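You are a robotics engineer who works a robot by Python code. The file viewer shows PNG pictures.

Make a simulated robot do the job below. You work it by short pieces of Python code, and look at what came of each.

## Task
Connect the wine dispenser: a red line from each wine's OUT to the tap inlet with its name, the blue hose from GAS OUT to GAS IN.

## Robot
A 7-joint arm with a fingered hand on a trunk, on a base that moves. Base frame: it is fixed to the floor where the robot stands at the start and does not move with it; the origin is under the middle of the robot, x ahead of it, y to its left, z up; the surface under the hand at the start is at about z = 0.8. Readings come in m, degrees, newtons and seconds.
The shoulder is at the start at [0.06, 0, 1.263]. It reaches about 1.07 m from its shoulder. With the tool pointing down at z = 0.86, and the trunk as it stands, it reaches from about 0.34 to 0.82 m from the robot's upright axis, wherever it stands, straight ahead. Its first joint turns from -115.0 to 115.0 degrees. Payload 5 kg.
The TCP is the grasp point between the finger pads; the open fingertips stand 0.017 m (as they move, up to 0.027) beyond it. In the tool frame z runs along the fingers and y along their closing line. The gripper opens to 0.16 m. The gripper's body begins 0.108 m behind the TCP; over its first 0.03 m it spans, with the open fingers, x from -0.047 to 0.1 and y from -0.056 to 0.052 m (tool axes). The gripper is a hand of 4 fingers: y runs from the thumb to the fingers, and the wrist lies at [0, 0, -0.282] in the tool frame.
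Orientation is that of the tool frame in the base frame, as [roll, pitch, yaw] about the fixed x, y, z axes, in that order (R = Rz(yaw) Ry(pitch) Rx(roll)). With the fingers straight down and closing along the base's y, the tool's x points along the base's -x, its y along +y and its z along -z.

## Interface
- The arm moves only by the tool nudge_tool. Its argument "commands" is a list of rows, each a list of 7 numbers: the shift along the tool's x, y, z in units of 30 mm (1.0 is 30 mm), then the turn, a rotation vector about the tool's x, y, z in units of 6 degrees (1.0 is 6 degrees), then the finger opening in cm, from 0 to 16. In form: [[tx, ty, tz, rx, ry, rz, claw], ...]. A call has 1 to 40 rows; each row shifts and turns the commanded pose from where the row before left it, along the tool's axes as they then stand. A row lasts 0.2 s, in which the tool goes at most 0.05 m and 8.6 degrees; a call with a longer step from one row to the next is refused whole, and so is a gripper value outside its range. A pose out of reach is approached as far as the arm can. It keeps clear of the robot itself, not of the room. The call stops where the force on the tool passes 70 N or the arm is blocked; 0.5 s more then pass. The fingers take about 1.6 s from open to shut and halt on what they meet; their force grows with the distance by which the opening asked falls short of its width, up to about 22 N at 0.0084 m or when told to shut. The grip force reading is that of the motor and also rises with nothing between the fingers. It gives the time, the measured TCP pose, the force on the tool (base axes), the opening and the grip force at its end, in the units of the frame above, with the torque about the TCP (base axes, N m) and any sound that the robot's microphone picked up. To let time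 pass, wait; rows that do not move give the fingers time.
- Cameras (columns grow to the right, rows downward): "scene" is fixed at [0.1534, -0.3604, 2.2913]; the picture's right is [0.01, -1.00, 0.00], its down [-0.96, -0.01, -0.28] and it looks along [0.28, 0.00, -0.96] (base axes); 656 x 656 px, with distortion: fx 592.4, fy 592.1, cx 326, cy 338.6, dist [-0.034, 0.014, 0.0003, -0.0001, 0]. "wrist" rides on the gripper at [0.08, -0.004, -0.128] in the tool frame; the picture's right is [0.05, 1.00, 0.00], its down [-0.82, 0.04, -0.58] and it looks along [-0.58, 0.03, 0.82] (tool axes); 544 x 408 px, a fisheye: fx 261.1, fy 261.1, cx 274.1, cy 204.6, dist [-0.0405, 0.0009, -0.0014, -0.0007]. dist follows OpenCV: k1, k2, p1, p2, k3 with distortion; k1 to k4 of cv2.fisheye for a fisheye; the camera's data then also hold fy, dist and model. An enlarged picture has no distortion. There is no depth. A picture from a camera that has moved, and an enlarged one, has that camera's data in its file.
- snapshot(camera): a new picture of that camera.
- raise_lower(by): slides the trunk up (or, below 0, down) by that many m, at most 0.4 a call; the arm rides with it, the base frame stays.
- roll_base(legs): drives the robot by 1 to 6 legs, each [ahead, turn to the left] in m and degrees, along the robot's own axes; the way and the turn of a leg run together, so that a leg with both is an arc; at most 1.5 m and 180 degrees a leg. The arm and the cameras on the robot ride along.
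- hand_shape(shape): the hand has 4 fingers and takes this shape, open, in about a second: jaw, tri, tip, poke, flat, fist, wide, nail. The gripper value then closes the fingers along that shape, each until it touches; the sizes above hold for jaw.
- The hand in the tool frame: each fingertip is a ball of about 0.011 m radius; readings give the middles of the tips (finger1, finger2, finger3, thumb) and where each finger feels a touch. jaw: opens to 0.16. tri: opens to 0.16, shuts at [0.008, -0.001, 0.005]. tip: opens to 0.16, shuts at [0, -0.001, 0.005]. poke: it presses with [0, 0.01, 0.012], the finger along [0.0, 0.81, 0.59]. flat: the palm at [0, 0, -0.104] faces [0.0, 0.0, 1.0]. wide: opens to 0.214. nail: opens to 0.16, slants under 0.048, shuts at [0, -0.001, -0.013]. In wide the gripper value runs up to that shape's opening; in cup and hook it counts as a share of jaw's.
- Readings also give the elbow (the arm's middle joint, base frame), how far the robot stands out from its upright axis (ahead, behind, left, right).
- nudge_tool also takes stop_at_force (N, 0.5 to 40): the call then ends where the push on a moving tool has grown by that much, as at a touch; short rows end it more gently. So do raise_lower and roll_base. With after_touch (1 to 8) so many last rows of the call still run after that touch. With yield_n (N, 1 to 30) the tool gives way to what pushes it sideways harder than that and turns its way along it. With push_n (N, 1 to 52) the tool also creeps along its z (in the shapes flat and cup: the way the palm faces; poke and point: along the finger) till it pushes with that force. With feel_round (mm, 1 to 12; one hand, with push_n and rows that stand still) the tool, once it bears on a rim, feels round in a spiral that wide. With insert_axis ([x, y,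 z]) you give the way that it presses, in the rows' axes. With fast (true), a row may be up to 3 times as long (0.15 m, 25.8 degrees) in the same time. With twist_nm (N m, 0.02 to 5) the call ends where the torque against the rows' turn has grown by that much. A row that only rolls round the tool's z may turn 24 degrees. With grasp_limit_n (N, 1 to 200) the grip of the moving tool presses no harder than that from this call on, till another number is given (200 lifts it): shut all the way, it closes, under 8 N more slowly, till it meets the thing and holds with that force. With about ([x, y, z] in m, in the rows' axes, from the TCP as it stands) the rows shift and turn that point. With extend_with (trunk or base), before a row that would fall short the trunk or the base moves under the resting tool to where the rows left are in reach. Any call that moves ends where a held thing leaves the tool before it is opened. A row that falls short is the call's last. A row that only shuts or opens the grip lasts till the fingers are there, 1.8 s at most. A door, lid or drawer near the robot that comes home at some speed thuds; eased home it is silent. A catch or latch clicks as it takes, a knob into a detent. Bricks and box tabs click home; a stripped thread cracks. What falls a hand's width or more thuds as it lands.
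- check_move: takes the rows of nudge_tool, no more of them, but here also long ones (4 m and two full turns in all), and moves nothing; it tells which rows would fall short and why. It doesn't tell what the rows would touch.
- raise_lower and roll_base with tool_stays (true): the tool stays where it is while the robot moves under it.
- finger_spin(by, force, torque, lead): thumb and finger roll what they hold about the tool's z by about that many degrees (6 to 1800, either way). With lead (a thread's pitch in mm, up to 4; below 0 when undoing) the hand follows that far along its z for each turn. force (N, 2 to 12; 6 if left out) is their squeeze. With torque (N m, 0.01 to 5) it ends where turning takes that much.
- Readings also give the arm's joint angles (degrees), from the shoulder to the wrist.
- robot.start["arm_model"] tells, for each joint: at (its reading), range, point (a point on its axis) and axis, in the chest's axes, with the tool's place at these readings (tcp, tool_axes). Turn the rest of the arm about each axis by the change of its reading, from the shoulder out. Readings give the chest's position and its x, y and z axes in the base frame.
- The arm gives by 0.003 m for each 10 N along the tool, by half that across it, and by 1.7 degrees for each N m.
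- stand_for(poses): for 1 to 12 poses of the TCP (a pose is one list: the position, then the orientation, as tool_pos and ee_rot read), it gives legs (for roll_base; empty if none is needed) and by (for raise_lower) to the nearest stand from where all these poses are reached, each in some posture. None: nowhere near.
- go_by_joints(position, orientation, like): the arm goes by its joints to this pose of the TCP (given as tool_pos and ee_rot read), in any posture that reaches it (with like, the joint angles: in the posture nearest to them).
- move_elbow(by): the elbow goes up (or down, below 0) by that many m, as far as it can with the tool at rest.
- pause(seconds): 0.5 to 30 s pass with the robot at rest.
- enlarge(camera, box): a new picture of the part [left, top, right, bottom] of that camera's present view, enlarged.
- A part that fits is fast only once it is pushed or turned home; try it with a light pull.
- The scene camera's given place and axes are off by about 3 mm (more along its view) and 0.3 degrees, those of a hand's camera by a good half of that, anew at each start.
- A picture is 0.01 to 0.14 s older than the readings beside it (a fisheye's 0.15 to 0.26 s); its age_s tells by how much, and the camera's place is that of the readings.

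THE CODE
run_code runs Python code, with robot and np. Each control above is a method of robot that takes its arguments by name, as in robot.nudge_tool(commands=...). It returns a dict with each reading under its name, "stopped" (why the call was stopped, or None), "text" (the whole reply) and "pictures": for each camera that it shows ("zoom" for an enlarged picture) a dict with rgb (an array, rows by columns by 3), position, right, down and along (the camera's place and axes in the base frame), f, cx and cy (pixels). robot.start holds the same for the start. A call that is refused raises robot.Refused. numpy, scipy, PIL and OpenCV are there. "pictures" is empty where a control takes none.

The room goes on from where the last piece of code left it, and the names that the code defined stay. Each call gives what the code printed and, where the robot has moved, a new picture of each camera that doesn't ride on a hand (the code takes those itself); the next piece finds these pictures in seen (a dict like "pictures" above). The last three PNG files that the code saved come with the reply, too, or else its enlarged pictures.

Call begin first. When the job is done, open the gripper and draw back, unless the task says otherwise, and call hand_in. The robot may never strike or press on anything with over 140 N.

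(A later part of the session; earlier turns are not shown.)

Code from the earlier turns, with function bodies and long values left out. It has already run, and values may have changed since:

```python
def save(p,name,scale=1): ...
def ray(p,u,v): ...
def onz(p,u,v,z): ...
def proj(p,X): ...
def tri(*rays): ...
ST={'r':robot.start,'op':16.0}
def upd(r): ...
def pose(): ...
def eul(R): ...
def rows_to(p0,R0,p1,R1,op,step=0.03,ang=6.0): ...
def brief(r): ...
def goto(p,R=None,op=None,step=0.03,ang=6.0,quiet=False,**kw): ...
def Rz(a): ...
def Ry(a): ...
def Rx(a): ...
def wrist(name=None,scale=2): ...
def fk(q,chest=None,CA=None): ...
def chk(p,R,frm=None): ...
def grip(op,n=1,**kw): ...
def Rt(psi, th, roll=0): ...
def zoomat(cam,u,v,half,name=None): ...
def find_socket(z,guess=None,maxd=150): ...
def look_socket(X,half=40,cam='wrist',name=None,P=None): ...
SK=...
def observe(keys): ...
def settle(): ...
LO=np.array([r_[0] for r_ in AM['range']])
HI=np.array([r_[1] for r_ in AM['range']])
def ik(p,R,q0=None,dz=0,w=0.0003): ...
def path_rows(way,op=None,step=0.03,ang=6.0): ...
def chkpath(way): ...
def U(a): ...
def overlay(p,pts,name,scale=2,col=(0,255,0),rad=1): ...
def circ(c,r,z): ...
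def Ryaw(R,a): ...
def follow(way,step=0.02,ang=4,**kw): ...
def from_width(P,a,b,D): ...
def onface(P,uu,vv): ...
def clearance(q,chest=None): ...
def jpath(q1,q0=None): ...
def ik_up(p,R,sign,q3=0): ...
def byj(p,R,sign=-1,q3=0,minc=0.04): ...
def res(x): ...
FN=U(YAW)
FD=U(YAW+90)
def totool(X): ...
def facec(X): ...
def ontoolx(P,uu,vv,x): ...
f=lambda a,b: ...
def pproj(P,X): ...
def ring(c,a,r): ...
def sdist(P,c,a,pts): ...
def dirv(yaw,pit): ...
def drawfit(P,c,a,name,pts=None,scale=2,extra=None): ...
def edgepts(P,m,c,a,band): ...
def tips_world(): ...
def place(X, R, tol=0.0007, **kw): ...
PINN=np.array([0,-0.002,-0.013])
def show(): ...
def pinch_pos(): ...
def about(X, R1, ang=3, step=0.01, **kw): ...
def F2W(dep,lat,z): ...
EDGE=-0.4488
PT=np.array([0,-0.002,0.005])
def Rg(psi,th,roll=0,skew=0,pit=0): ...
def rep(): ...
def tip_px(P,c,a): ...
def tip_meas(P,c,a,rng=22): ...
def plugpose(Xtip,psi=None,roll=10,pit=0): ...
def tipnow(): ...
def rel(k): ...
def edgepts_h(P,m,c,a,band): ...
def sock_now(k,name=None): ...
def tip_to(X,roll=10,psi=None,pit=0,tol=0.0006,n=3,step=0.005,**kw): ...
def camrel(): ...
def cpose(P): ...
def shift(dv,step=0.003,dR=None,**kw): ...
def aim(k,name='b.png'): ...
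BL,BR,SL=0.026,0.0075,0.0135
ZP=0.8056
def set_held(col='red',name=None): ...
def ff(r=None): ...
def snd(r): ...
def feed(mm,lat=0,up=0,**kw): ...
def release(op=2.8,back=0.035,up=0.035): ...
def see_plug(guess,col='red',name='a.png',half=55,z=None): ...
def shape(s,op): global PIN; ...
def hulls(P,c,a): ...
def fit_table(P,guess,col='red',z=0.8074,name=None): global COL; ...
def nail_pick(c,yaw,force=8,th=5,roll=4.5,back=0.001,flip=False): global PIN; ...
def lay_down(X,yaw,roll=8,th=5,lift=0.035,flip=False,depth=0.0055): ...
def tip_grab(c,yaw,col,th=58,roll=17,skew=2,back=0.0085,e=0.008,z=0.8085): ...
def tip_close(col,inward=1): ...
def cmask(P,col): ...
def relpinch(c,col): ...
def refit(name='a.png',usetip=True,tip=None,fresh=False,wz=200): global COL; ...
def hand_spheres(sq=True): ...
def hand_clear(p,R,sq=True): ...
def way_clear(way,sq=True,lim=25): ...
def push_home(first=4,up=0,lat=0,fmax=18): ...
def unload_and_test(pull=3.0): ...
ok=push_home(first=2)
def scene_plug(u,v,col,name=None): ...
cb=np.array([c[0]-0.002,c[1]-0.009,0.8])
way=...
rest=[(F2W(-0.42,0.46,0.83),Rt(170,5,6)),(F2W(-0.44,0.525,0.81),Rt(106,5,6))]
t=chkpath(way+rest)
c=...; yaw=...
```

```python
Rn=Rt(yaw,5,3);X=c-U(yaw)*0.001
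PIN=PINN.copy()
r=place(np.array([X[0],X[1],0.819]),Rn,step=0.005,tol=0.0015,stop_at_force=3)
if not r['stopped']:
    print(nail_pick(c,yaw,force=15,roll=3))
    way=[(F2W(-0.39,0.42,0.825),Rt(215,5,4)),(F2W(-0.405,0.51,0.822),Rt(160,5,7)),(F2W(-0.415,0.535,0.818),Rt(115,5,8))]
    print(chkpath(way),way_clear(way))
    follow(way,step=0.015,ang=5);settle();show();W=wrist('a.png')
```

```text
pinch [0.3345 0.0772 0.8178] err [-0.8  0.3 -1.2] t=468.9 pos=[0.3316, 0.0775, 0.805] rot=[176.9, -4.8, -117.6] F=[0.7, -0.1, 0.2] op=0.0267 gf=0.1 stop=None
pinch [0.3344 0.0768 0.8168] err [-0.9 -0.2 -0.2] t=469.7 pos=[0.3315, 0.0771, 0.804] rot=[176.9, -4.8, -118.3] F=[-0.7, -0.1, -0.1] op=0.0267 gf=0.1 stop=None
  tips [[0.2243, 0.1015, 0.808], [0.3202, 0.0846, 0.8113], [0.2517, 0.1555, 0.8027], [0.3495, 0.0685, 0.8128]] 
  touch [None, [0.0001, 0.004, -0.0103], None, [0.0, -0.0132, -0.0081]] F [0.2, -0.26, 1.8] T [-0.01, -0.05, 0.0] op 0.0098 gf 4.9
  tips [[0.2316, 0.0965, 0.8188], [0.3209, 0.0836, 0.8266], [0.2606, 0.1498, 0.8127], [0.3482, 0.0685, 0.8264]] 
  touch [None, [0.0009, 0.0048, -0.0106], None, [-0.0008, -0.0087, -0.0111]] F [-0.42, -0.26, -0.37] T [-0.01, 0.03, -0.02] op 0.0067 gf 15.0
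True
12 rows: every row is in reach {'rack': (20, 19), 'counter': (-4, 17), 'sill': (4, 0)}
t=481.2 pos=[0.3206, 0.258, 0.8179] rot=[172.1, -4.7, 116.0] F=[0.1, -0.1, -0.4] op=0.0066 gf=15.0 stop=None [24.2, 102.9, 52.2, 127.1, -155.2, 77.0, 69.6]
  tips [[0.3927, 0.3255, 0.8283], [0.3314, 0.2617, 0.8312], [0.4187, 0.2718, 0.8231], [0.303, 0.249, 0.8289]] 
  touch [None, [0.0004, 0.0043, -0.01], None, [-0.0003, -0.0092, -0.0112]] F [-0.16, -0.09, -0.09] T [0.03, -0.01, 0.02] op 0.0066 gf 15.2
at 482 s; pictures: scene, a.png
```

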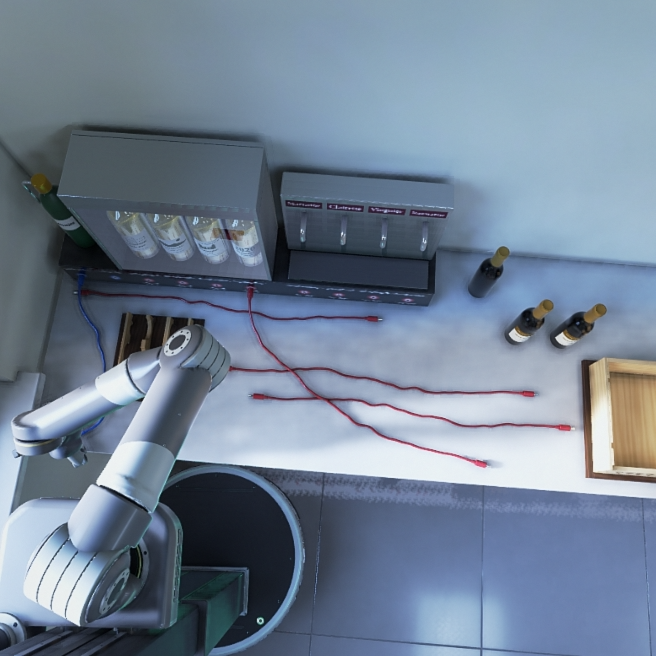

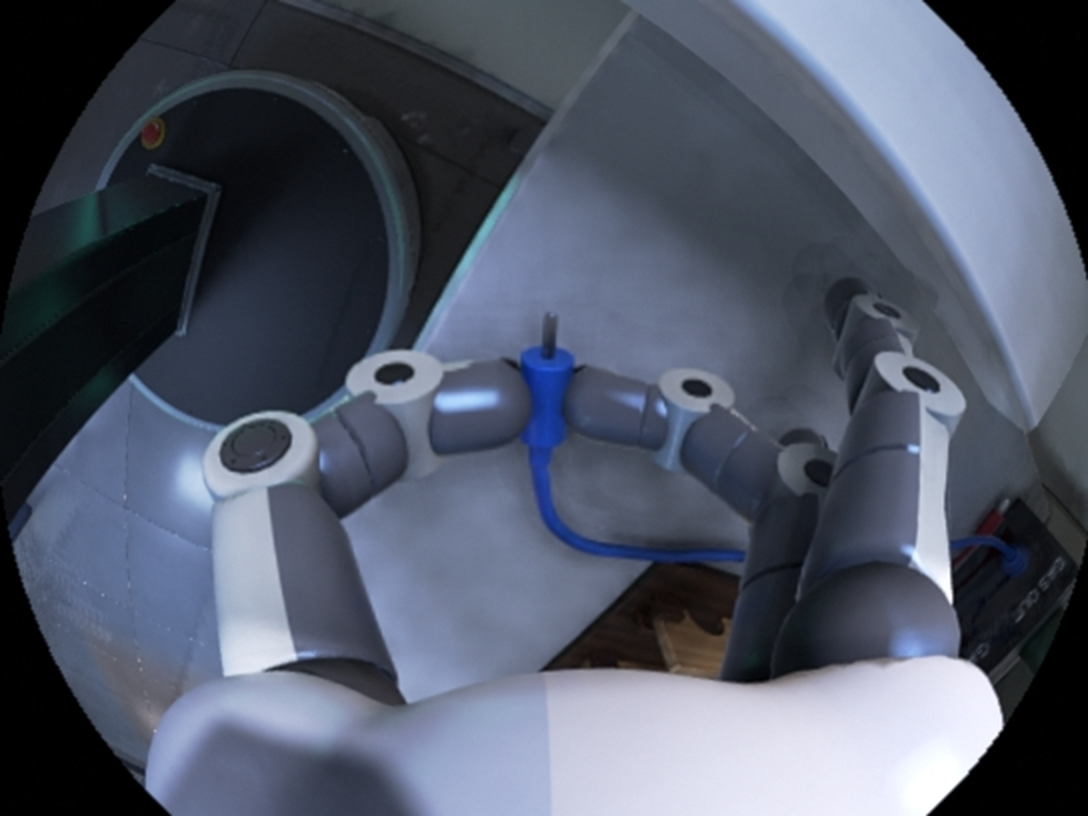

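```python
import inspect
p=robot.snapshot(camera='scene')
q=robot.snapshot(camera='wrist')
from PIL import Image
Image.fromarray(p['pictures']['scene']['rgb']).resize((1312,1312)).save('s.png')
Image.fromarray(q['pictures']['wrist']['rgb']).resize((1088,816)).save('w.png')
print(q['text'])
```

```text
taken
at 482 s; pictures: s.png, w.png
```

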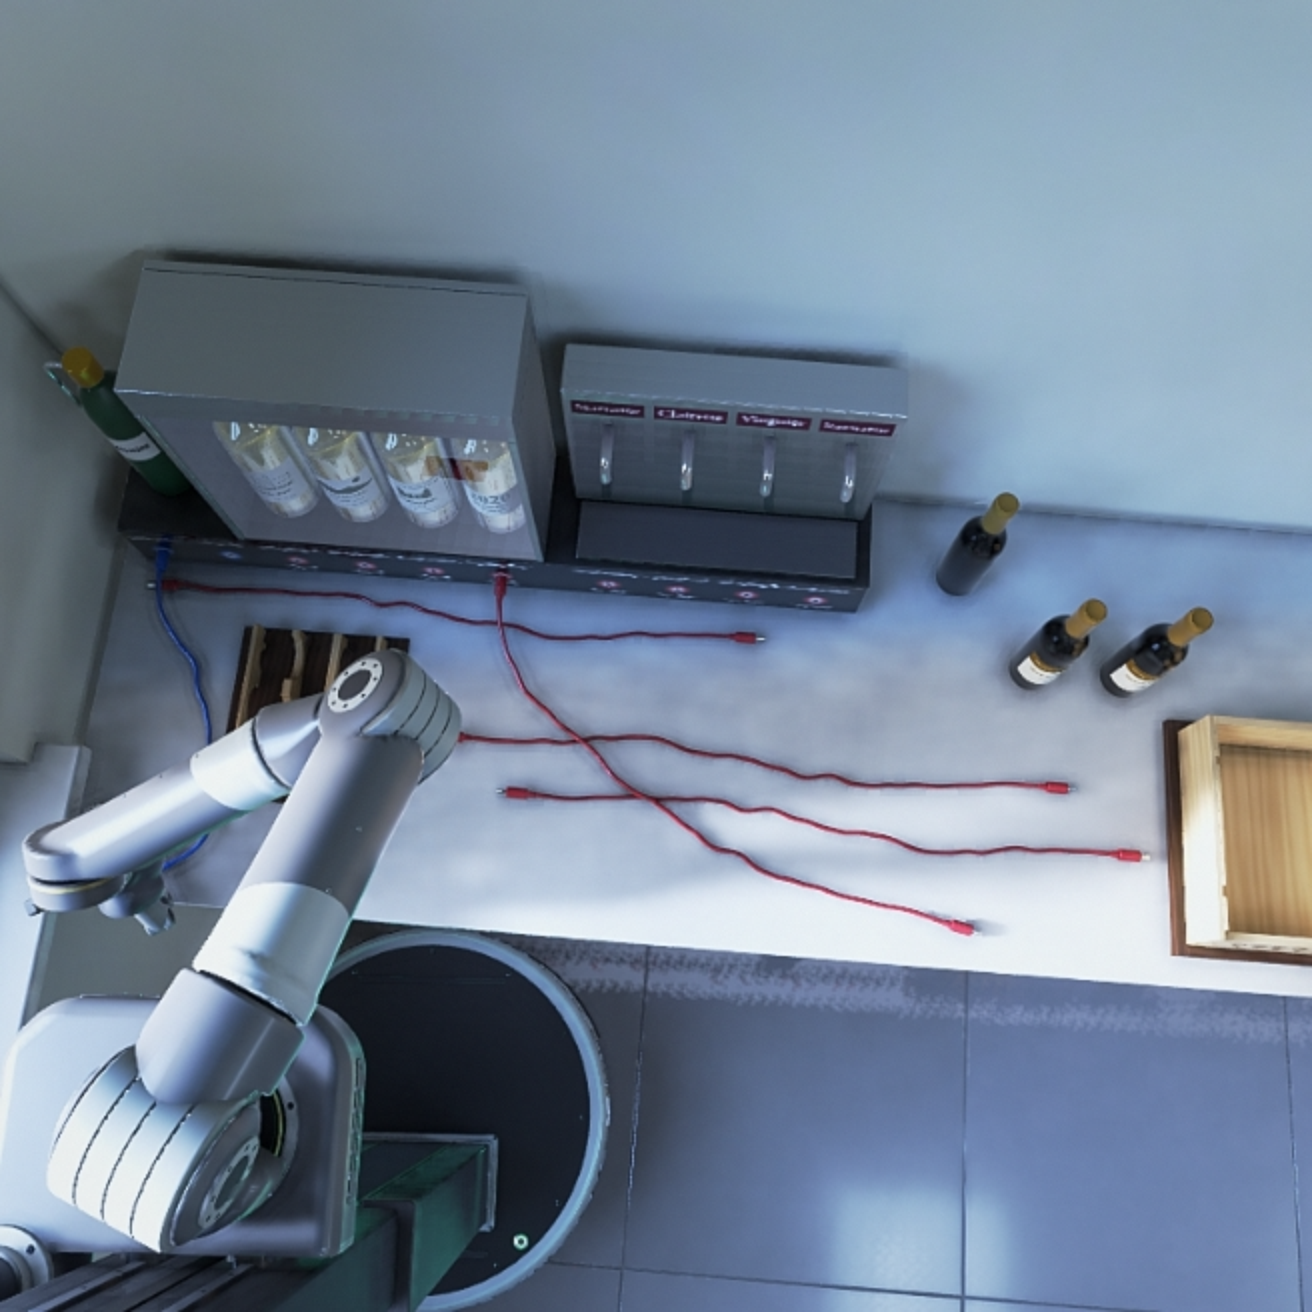

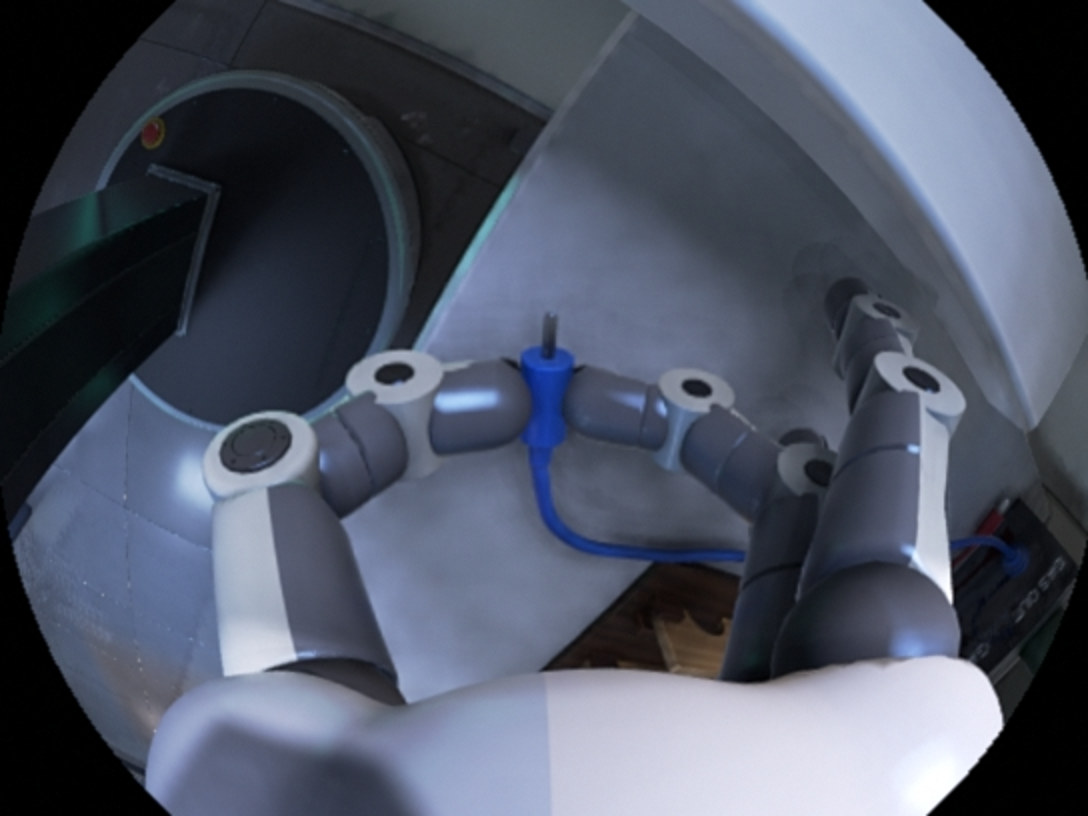

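```python
print(BL,SL)
p,R=pose();print(facec(p+R@PIN))
```

```text
0.026 0.0135
[-0.4185  0.5313  0.8305]
at 482 s; pictures: none, as the robot has not moved
```

```python
for yaw in (100,106,112):
  for lat in (0.52,0.535):
    X=F2W(EDGE+0.009,lat,0.8074)
    Rn=Rt(yaw,5,8);pn=X-Rn@np.array([0,0,0.0055])-Rn@PINN
    Xg=F2W(EDGE+0.008,lat-0.008,0.8085);Rp=Rg(yaw,58,17,2);pg=Xg-Rp@PT
    print(yaw,lat,'lay',{k:v for k,v in hand_clear(pn,Rn,False).items() if v[0]<25},'grab',{k:v for k,v in hand_clear(pg,Rp,False).items() if v[0]<25})
    print('   ',ik(pg,Rp),ik_up(pg,Rp,-1),ik_up(pg,Rp,1))
```

```text
100 0.52 lay {'counter': (-11, 14)} grab {'rack': (9, 8), 'counter': (3, 14)}
    (array([  61.6,  107.4,   28.4,  118.4, -149.7,   -7.8,   78. ]), 0.0001, array([[ 0.248, -0.305,  1.213],
       [ 0.286, -0.01 ,  0.952]])) (array([  3.,  91.,  -0., 118., -54., -75.,  58.]), 0.0) (array([   3.,   91.,   -0.,  118.,   84.,   75., -164.]), 0.0)
100 0.535 lay {'counter': (-11, 14)} grab {'rack': (21, 8), 'counter': (3, 14)}
    (array([  60.9,  109. ,   29.5,  118.3, -149.7,   -5.6,   77. ]), 0.0001, array([[ 0.25 , -0.299,  1.203],
       [ 0.287,  0.005,  0.952]])) (array([ -1.,  91.,   0., 118., -50., -78.,  59.]), 0.0) (array([  -1.,   91.,   -0.,  118.,   86.,   78., -164.]), 0.0)
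106 0.52 lay {'counter': (-11, 14)} grab {'rack': (18, 8), 'counter': (3, 17)}
    (array([  53.8,  103.7,   28.5,  116. , -149.5,  -13.7,   83.5]), 0.0001, array([[ 0.293, -0.284,  1.236],
       [ 0.312, -0.01 ,  0.952]])) (array([  3.,  90.,  -0., 116., -62., -71.,  60.]), 0.0) (array([   3.,   90.,   -0.,  116.,   79.,   71., -159.]), 0.0)
106 0.535 lay {'counter': (-11, 14), 'sill': (15, 0)} grab {'rack': (21, 9), 'counter': (3, 17)}
    (array([  52.9,  105. ,   29.7,  115.9, -149.2,  -11.7,   82.7]), 0.0001, array([[ 0.297, -0.277,  1.228],
       [ 0.313,  0.005,  0.952]])) (array([ -1.,  90.,  -0., 116., -58., -73.,  61.]), 0.0) (array([  -1.,   90.,   -0.,  116.,   81.,   73., -159.]), 0.0)
112 0.52 lay {'counter': (-11, 14), 'sill': (19, 0)} grab {'rack': (15, 9), 'counter': (2, 17)}
    (array([  47. ,  100.6,   28.3,  113.4, -150.2,  -19.5,   89. ]), 0.0001, array([[ 0.329, -0.259,  1.256],
       [ 0.338, -0.006,  0.952]])) (array([  2.,  89.,  -0., 113., -70., -68.,  64.]), 0.0) (array([   2.,   89.,   -0.,  113.,   73.,   69., -154.]), 0.0)
112 0.535 lay {'counter': (-11, 14), 'sill': (4, 0)} grab {'rack': (23, 9), 'counter': (2, 17)}
    (array([  45.9,  101.7,   29.4,  113.3, -149.8,  -17.7,   88.5]), 0.0001, array([[ 0.334, -0.252,  1.249],
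       [ 0.339,  0.008,  0.952]])) (array([ -1.,  89.,  -0., 113., -66., -70.,  64.]), 0.0) (array([  -1.,   89.,   -0.,  113.,   75.,   70., -154.]), 0.0)
at 482 s; pictures: none, as the robot has not moved
```

```python
Rn=Rt(107,5,8)
X=F2W(-0.431,0.53,0.822)
r=about(X,Rn,ang=2,step=0.003,stop_at_force=2.5);settle();show()
p,R=pose();print(facec(p+R@PIN))
wrist('w.png')
```

```text
t=483.3 pos=[0.3094, 0.257, 0.8071] rot=[172.2, -4.8, 107.6] F=[-0.1, -0.4, -0.1] op=0.0065 gf=15.5 stop=None [23.8, 105.5, 51.1, 127.5, -159.9, 80.6, 78.4]
  tips [[0.3907, 0.313, 0.8178], [0.3206, 0.2589, 0.8208], [0.4085, 0.256, 0.8125], [0.2907, 0.2506, 0.8185]] 
  touch [None, [-0.0005, 0.005, -0.0104], None, [-0.0003, -0.0089, -0.0106]] F [0.24, 0.15, -0.29] T [0.04, 0.02, 0.05] op 0.0065 gf 14.8
[-0.4299  0.5299  0.8201]
at 484 s; pictures: scene, w.png
```

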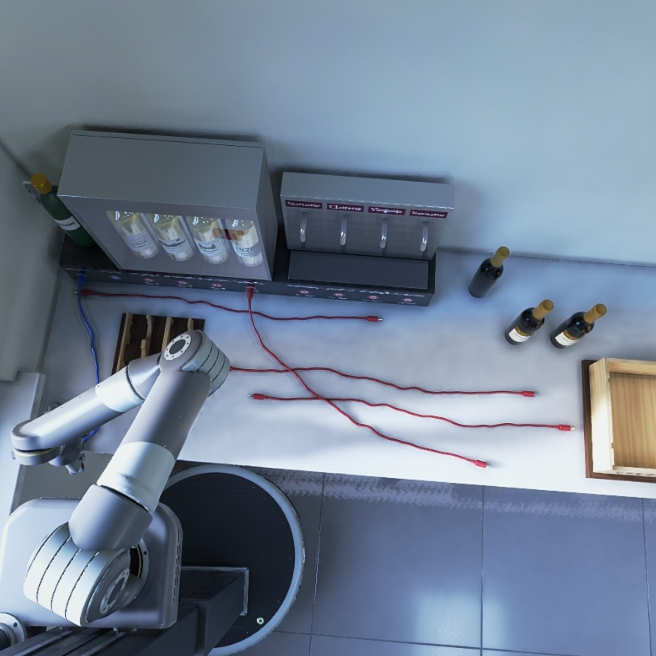

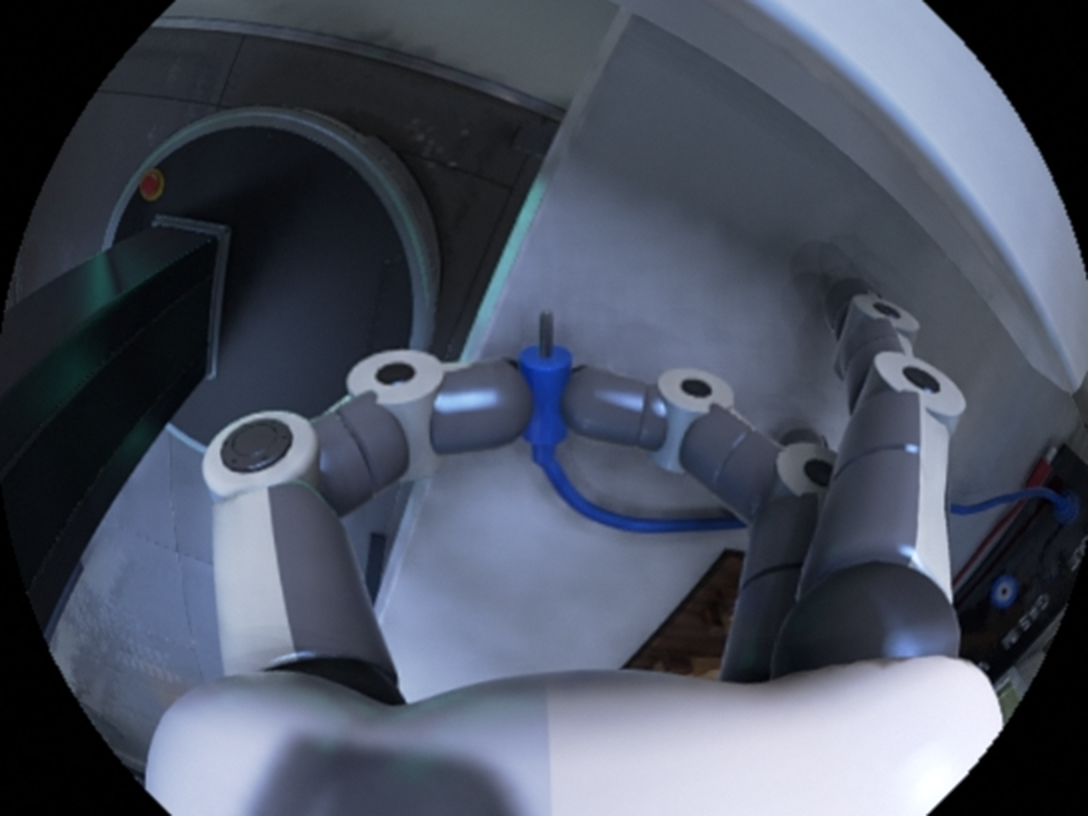

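```python
Rn=Rt(105,4,11)
X=F2W(-0.4385,0.528,0.8185)
r=about(X,Rn,ang=2,step=0.003,stop_at_force=2.5);settle();show()
p,R=pose();print(facec(p+R@PIN),facec(p+R@(PIN+[0,0,0.0055])))
wrist('w.png')
```

```text
t=487.1 pos=[0.2995, 0.2572, 0.8066] rot=[168.4, -4.0, 105.9] F=[1.3, -0.1, -1.2] op=0.0056 gf=15.3 stop=None [17.2, 100.8, 47.0, 129.6, -164.3, 79.6, 92.1]
  tips [[0.382, 0.3102, 0.8228], [0.3101, 0.2586, 0.8209], [0.3981, 0.2527, 0.8184], [0.2801, 0.2513, 0.8167]] 
  touch [None, [-0.0014, 0.0048, -0.0055], None, [0.0026, -0.0082, -0.0056]] F [0.94, 0.0, -0.79] T [0.03, 0.01, 0.04] op 0.0055 gf 14.7
[-0.4405  0.5293  0.8192] [-0.4396  0.53    0.8138]
at 488 s; pictures: scene, w.png
```

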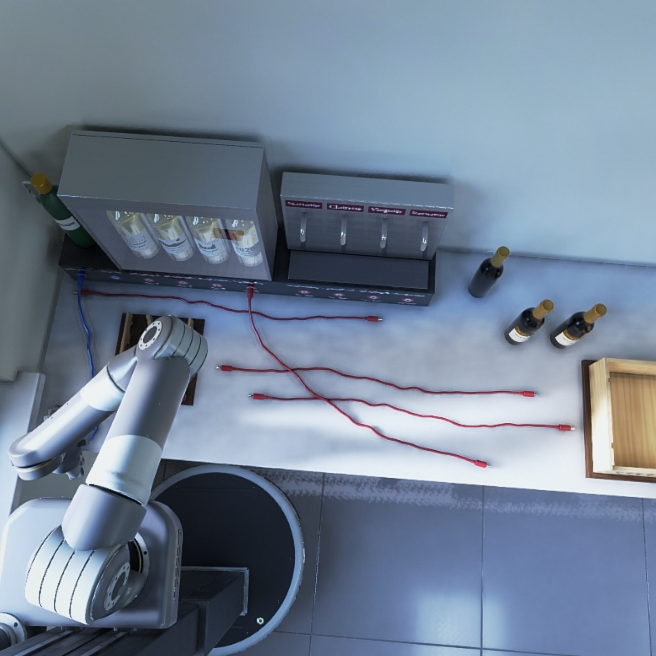

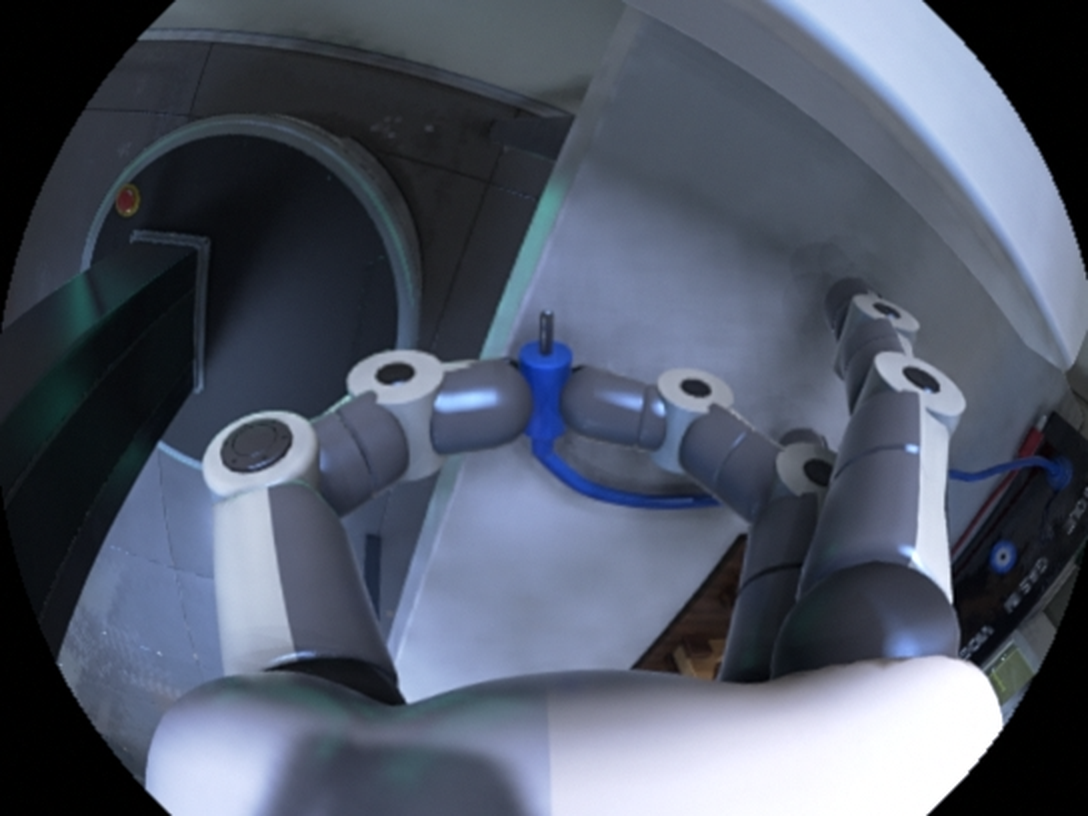

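```python
p,R=pose();goto(p+FN*0.0005-[0,0,0.0055],R,step=0.002,quiet=True);settle();show()
wrist('a.png')
grip(1.5);wrist('b.png')
grip(2.4)
p,R=pose();goto(p+[0,0,0.012],R,step=0.006,quiet=True);settle()
wrist('c.png');
```

```text
tips [[0.383, 0.3103, 0.8181], [0.3111, 0.2587, 0.8161], [0.3991, 0.2528, 0.8138], [0.2811, 0.2514, 0.8118]] 
  touch [None, [-0.0006, 0.0052, -0.0071], None, [0.0037, -0.008, -0.0055]] F [0.87, 0.96, 4.31] T [-0.06, 0.0, 0.04] op 0.0063 gf 14.6
t=490.4 pos=[0.3005, 0.2572, 0.8019] rot=[168.4, -3.9, 105.8] F=[-0.8, 0.0, 1.0] op=0.0155 gf=0.1 stop=None [[0.0295, 0.0948, 0.0051], [0.0003, 0.016, -0.0117], [-0.0304, 0.0945, 0.0053], [-0.0004, -0.0231, -0.0155]]
t=491.3 pos=[0.3005, 0.2572, 0.802] rot=[168.4, -3.9, 105.8] F=[0.1, 0.0, 1.0] op=0.0262 gf=0.1 stop=None [[0.0304, 0.1232, -0.0141], [0.0, 0.0229, -0.0119], [-0.0305, 0.1203, -0.0117], [-0.0005, -0.0257, -0.0139]]
at 493 s; pictures: scene, a.png, b.png, c.png
```

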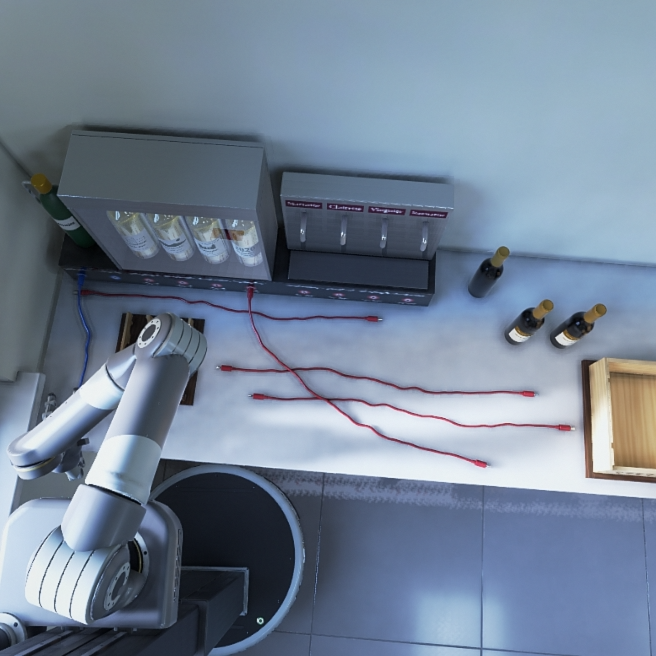

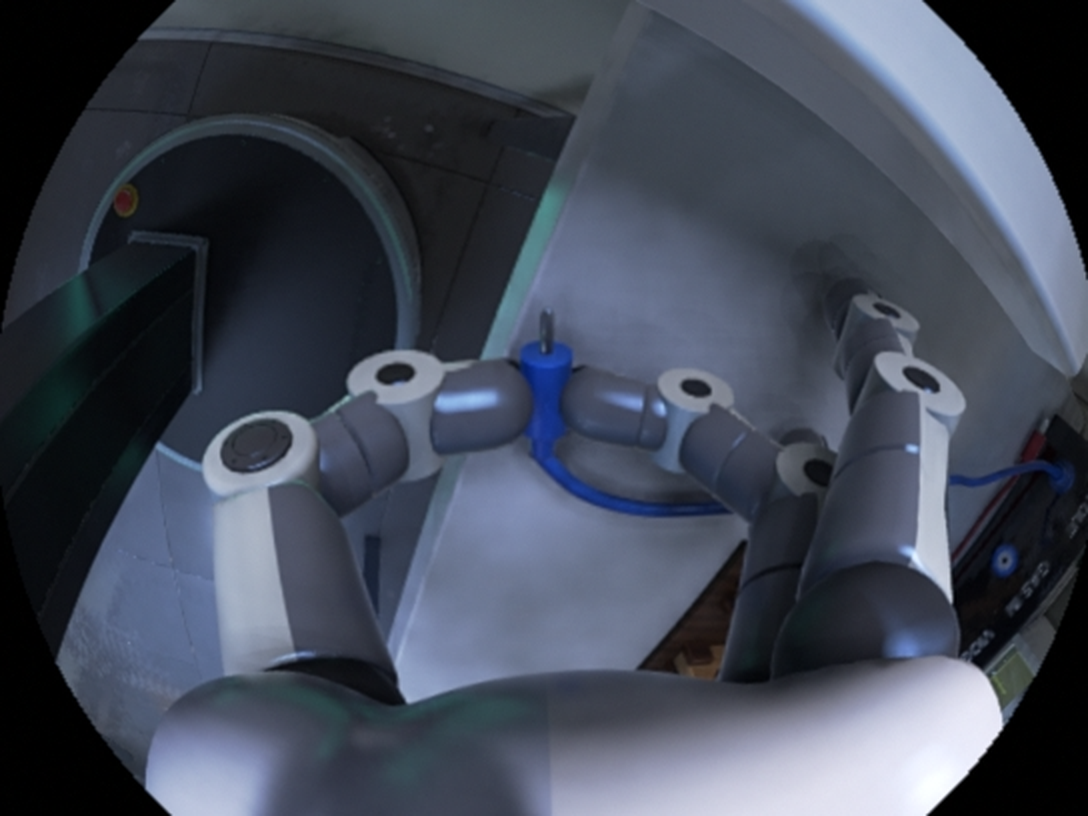

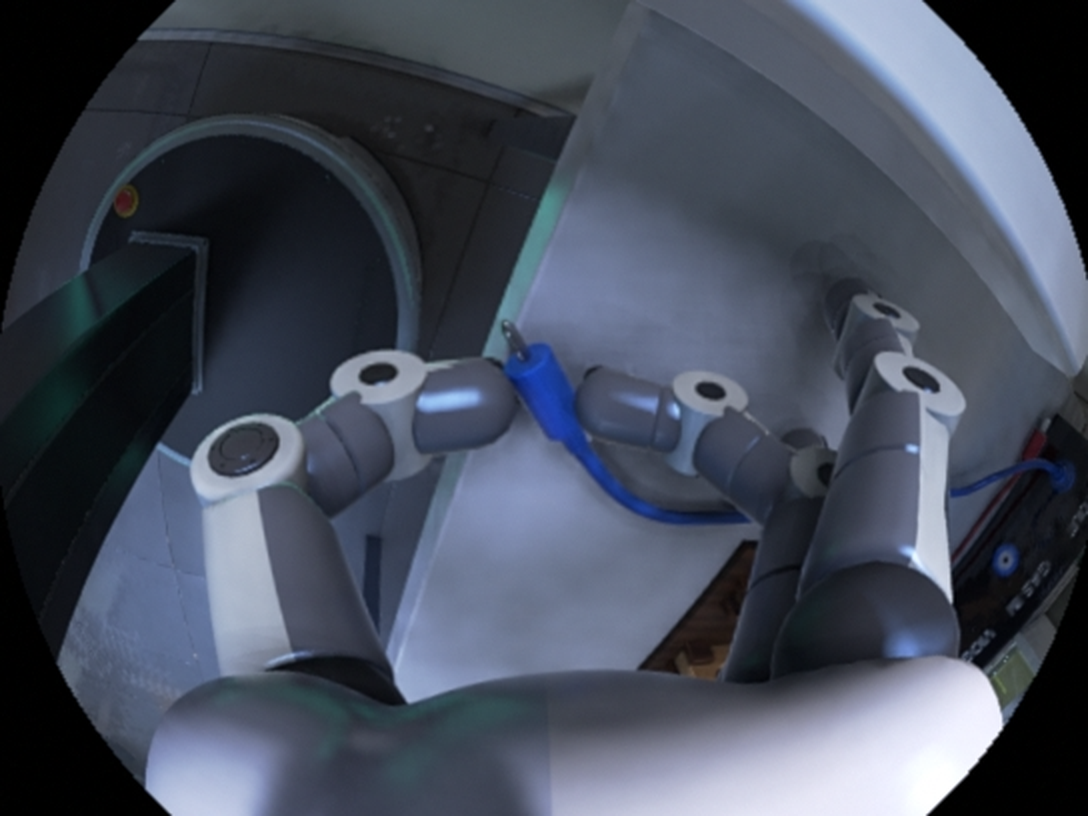

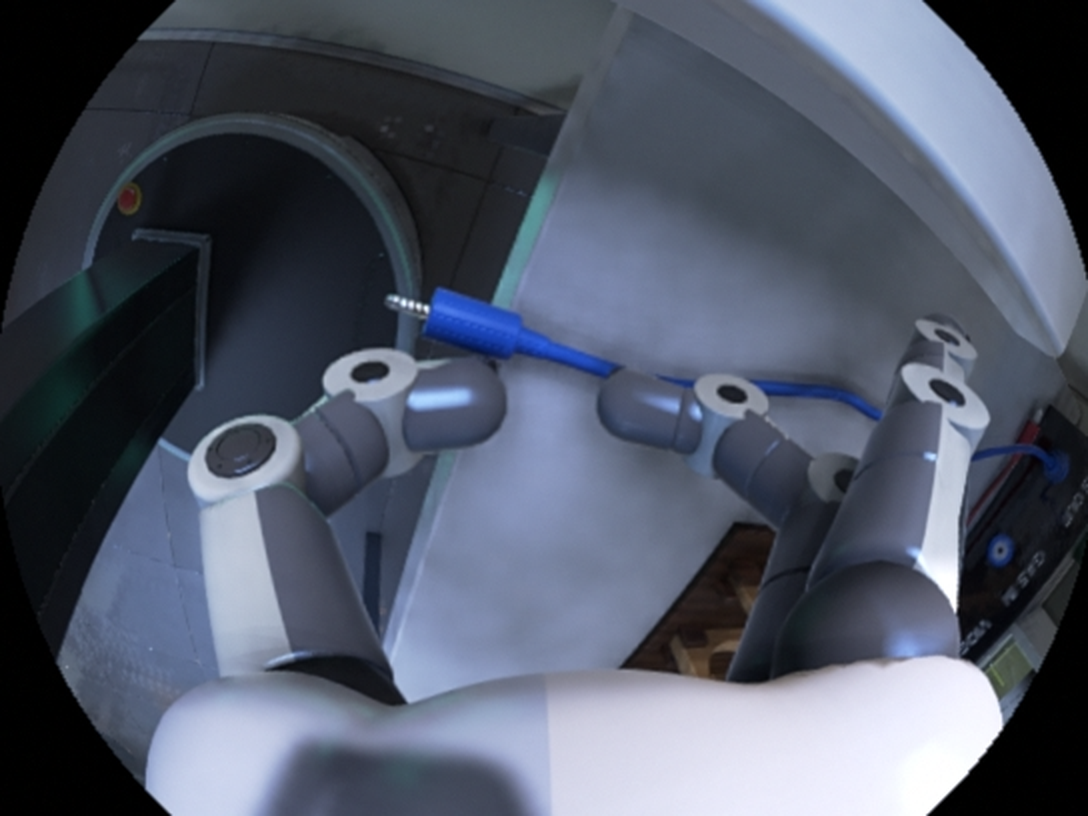

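```python
P1=zoomat('wrist',235,160,55);save(P1,'a.png',1)
g=onz(wrist(),237,162,ZP);print(facec(g))
o=fit_table(P1,g,'blue',ZP,'a.png');print(o,facec(o[0]))
p,R=pose();goto(p+[0,0,0.03]-FD*0.03,R,step=0.01,quiet=True);settle()
o2=see_plug(o[0],'blue','b.png')
wrist('c.png');print(LO,HI)
```

```text
[-0.4593  0.5369  0.8056]
(array([0.2767, 0.2632, 0.8056]), 173.5773014746124, 0.9984977365157581) [-0.4597  0.5363  0.8056]
plug [0.2794 0.252  0.8056] -179.8 0.9 face [-0.4563  0.5252  0.8056]
[-112.  -18. -147.    2. -164. -164. -172.] [112. 155. 147. 147. 164. 164. 172.]
at 495 s; pictures: scene, a.png, b.png, c.png
```

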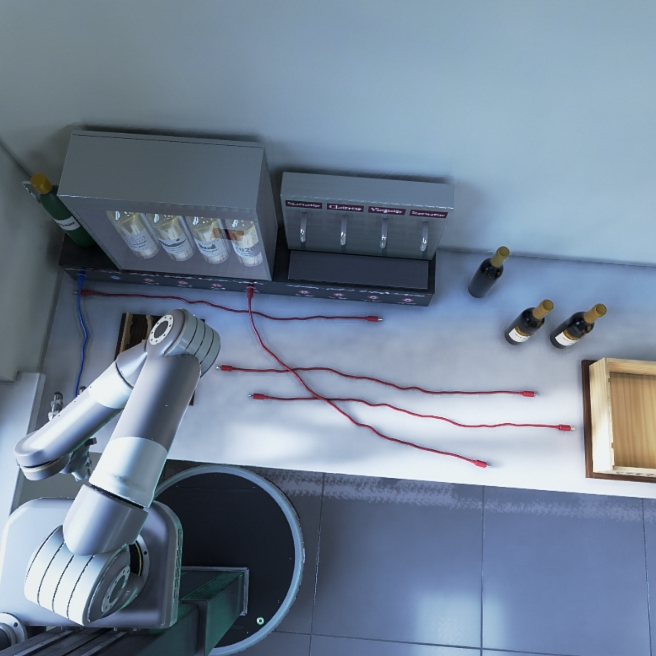

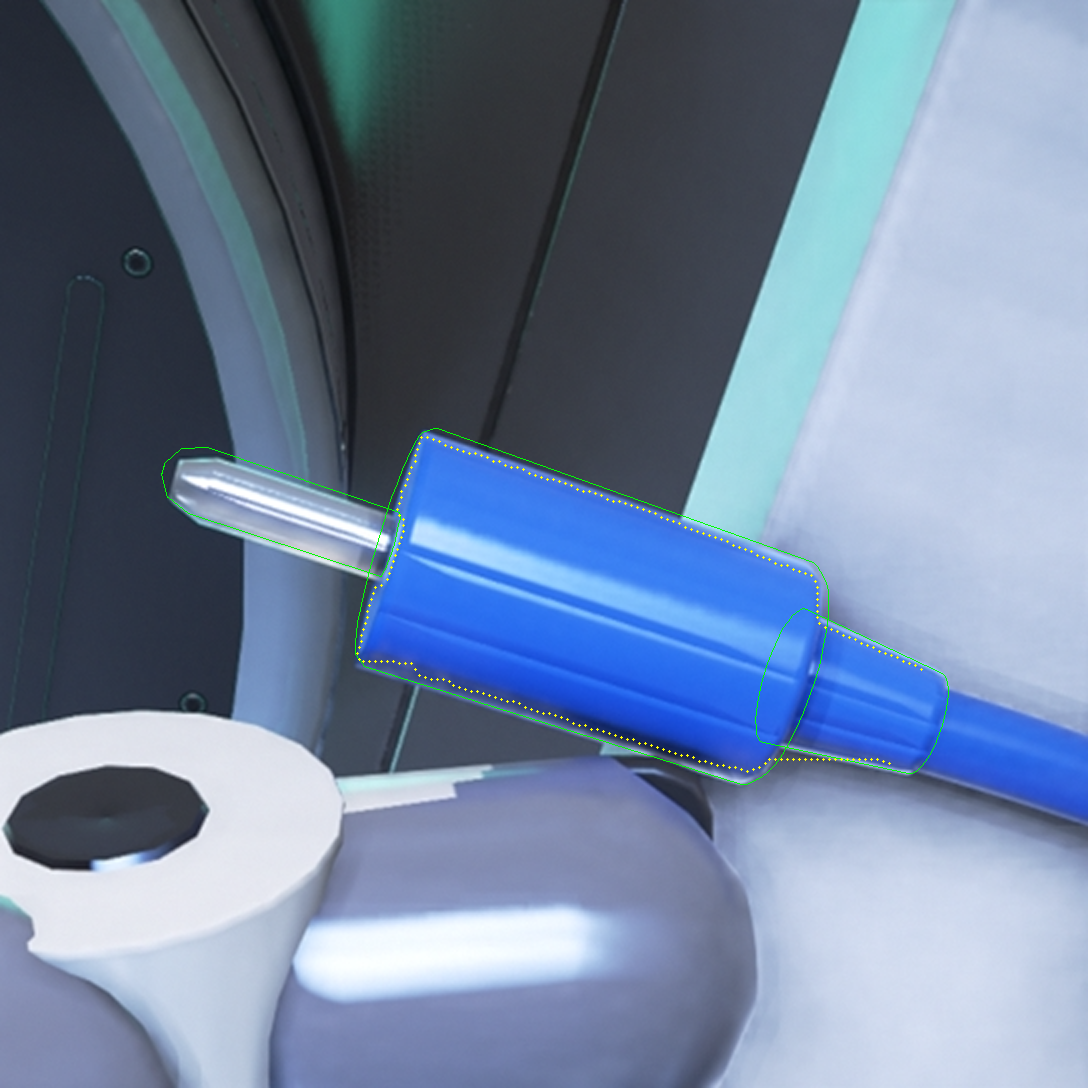

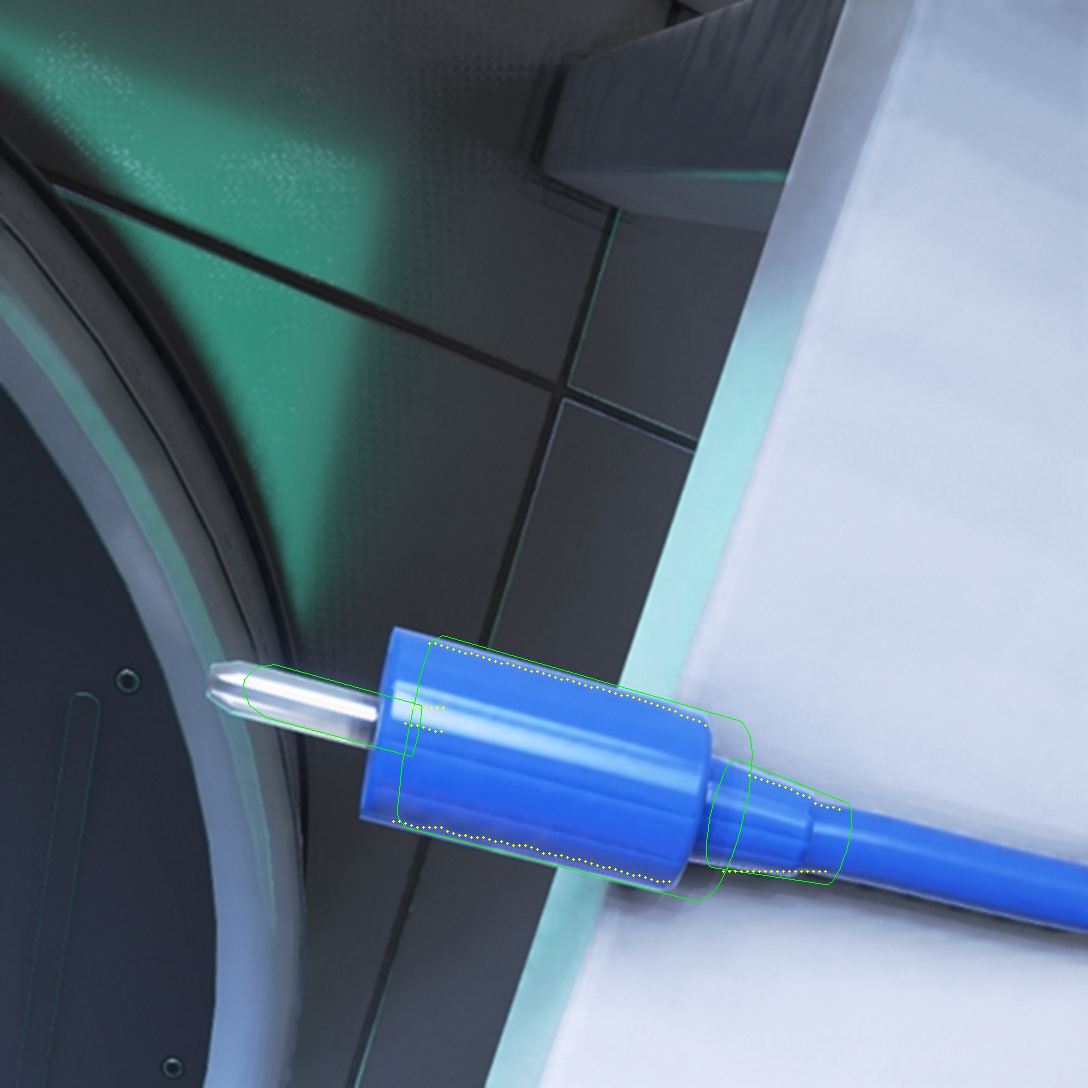

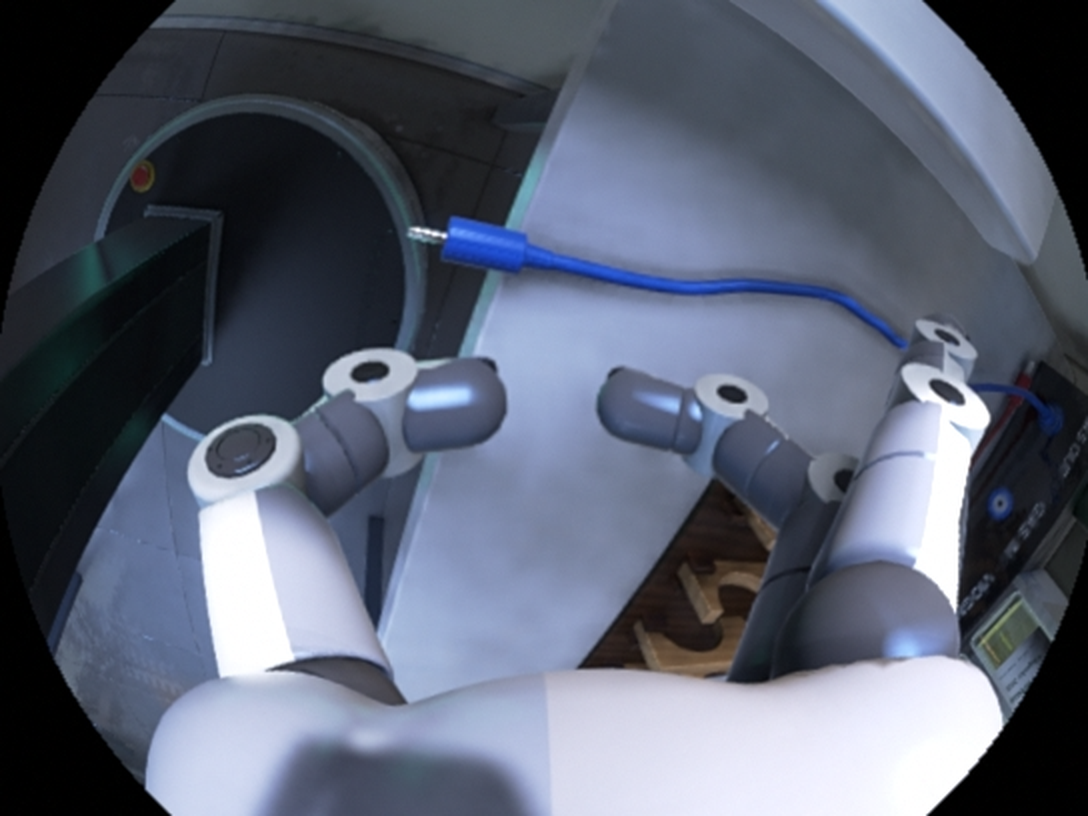

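```python
p,R=pose();goto(p+[0,0,0.075]-FD*0.04,R,step=0.015)
shape('tip',3.0);print(ST['r']['fingertips'])
for op in (2.0,1.6,1.0,0):
    grip(op,2)
for op in (1.5,1.9,2.3,2.7):
    grip(op,2)
for yaw in (170,150,130,110):
    Xg=F2W(-0.445,0.51,0.812);Rp=Rg(yaw,58,12,0);pg=Xg-Rp@PT
    print(yaw,ik_up(pg,Rp,-1),ik_up(pg,Rp,1),ik(pg,Rp)[:2])
```

```text
t=496.9 pos=[0.2977, 0.1883, 0.9129] rot=[168.5, -4.0, 105.7] F=[0.1, 0.4, -0.3] op=0.0248 gf=0.1 stop=None
[[0.03, 0.124, -0.0152], [-0.0001, 0.0237, 0.0063], [-0.0309, 0.1239, -0.0156], [-0.0002, -0.0284, 0.0039]]
t=502.1 pos=[0.2975, 0.1885, 0.9127] rot=[168.5, -3.9, 105.9] F=[0.3, -0.8, 0.5] op=0.0192 gf=0.0 stop=None [[0.0296, 0.1245, -0.015], [-0.0005, 0.0207, 0.0057], [-0.0305, 0.1235, -0.012], [0.0011, -0.0223, 0.0045]]
t=503.0 pos=[0.2975, 0.1885, 0.9127] rot=[168.5, -3.9, 105.9] F=[1.2, 0.1, -0.5] op=0.0135 gf=0.0 stop=None [[0.03, 0.1156, -0.0074], [0.0003, 0.0106, 0.0039], [-0.0303, 0.1151, -0.0076], [-0.0002, -0.0159, 0.0029]]
t=504.1 pos=[0.2975, 0.1885, 0.9127] rot=[168.5, -3.9, 105.9] F=[0.3, -0.6, 0.7] op=0.0085 gf=0.0 stop=None [[0.0307, 0.1244, -0.0139], [0.0006, 0.0154, 0.0058], [-0.0295, 0.1238, -0.0145], [0.0003, -0.0171, 0.004]]
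t=505.2 pos=[0.2975, 0.1885, 0.9127] rot=[168.5, -3.9, 105.9] F=[0.1, 0.1, -0.7] op=0.0 gf=15.3 stop=None [[0.03, 0.1162, -0.0078], [-0.0002, 0.007, 0.006], [-0.03, 0.1157, -0.0075], [0.0, -0.0098, 0.0029]]
t=506.4 pos=[0.2975, 0.1885, 0.9127] rot=[168.5, -3.9, 105.9] F=[0.8, 0.0, 0.6] op=0.0133 gf=0.0 stop=None [[0.0301, 0.1238, -0.0155], [-0.0003, 0.0182, 0.0068], [-0.0303, 0.1236, -0.0152], [-0.0003, -0.0194, 0.004]]
t=507.2 pos=[0.2975, 0.1885, 0.9127] rot=[168.5, -3.9, 105.9] F=[-0.5, -0.2, 0.8] op=0.0168 gf=0.0 stop=None [[0.0301, 0.1238, -0.0155], [0.0005, 0.0196, 0.0064], [-0.0297, 0.1246, -0.0149], [0.0004, -0.0219, 0.0041]]
t=508.0 pos=[0.2975, 0.1885, 0.9127] rot=[168.5, -3.9, 105.9] F=[-0.5, 0.4, -0.2] op=0.0207 gf=0.1 stop=None [[0.0301, 0.1238, -0.0155], [-0.0004, 0.0219, 0.0068], [-0.0297, 0.1246, -0.0149], [0.0002, -0.0234, 0.0039]]
t=508.8 pos=[0.2975, 0.1885, 0.9127] rot=[168.5, -3.9, 105.9] F=[-0.4, -1.1, -0.1] op=0.0242 gf=0.1 stop=None [[0.0301, 0.1238, -0.0155], [0.0005, 0.0239, 0.0073], [-0.0297, 0.1246, -0.0149], [0.0004, -0.0256, 0.0032]]
170 (array([ -20.,   87.,   -0.,   84., -124.,  -78.,  104.]), 0.0) (array([ -20.,   87.,   -0.,   84.,   12.,   78., -120.]), 0.0) (array([   1.8,   91.5,   24.9,   84. , -161.8,  -70.7,  124.9]), 0.0002)
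150 (array([ -12.,   85.,   -0.,   94., -112.,  -70.,   96.]), 0.0) (array([ -12.,   85.,   -0.,   94.,   30.,   70., -123.]), 0.0) (array([  14.5,   91.3,   26.3,   94.2, -160.7,  -54.7,  120.9]), 0.0002)
130 (array([ -5.,  85.,  -0., 105., -95., -64.,  83.]), 0.0) (array([  -5.,   85.,   -0.,  105.,   51.,   64., -132.]), 0.0) (array([  28.3,   93.2,   27.6,  104.6, -158.4,  -37.2,  113. ]), 0.0002)
110 (array([  0.,  87.,  -0., 114., -71., -66.,  69.]), 0.0) (array([  -0.,   87.,   -0.,  114.,   73.,   67., -147.]), 0.0) (array([  45.4,   99.1,   29. ,  114.3, -156. ,  -18.6,  100.3]), 0.0001)
at 509 s; pictures: scene
```

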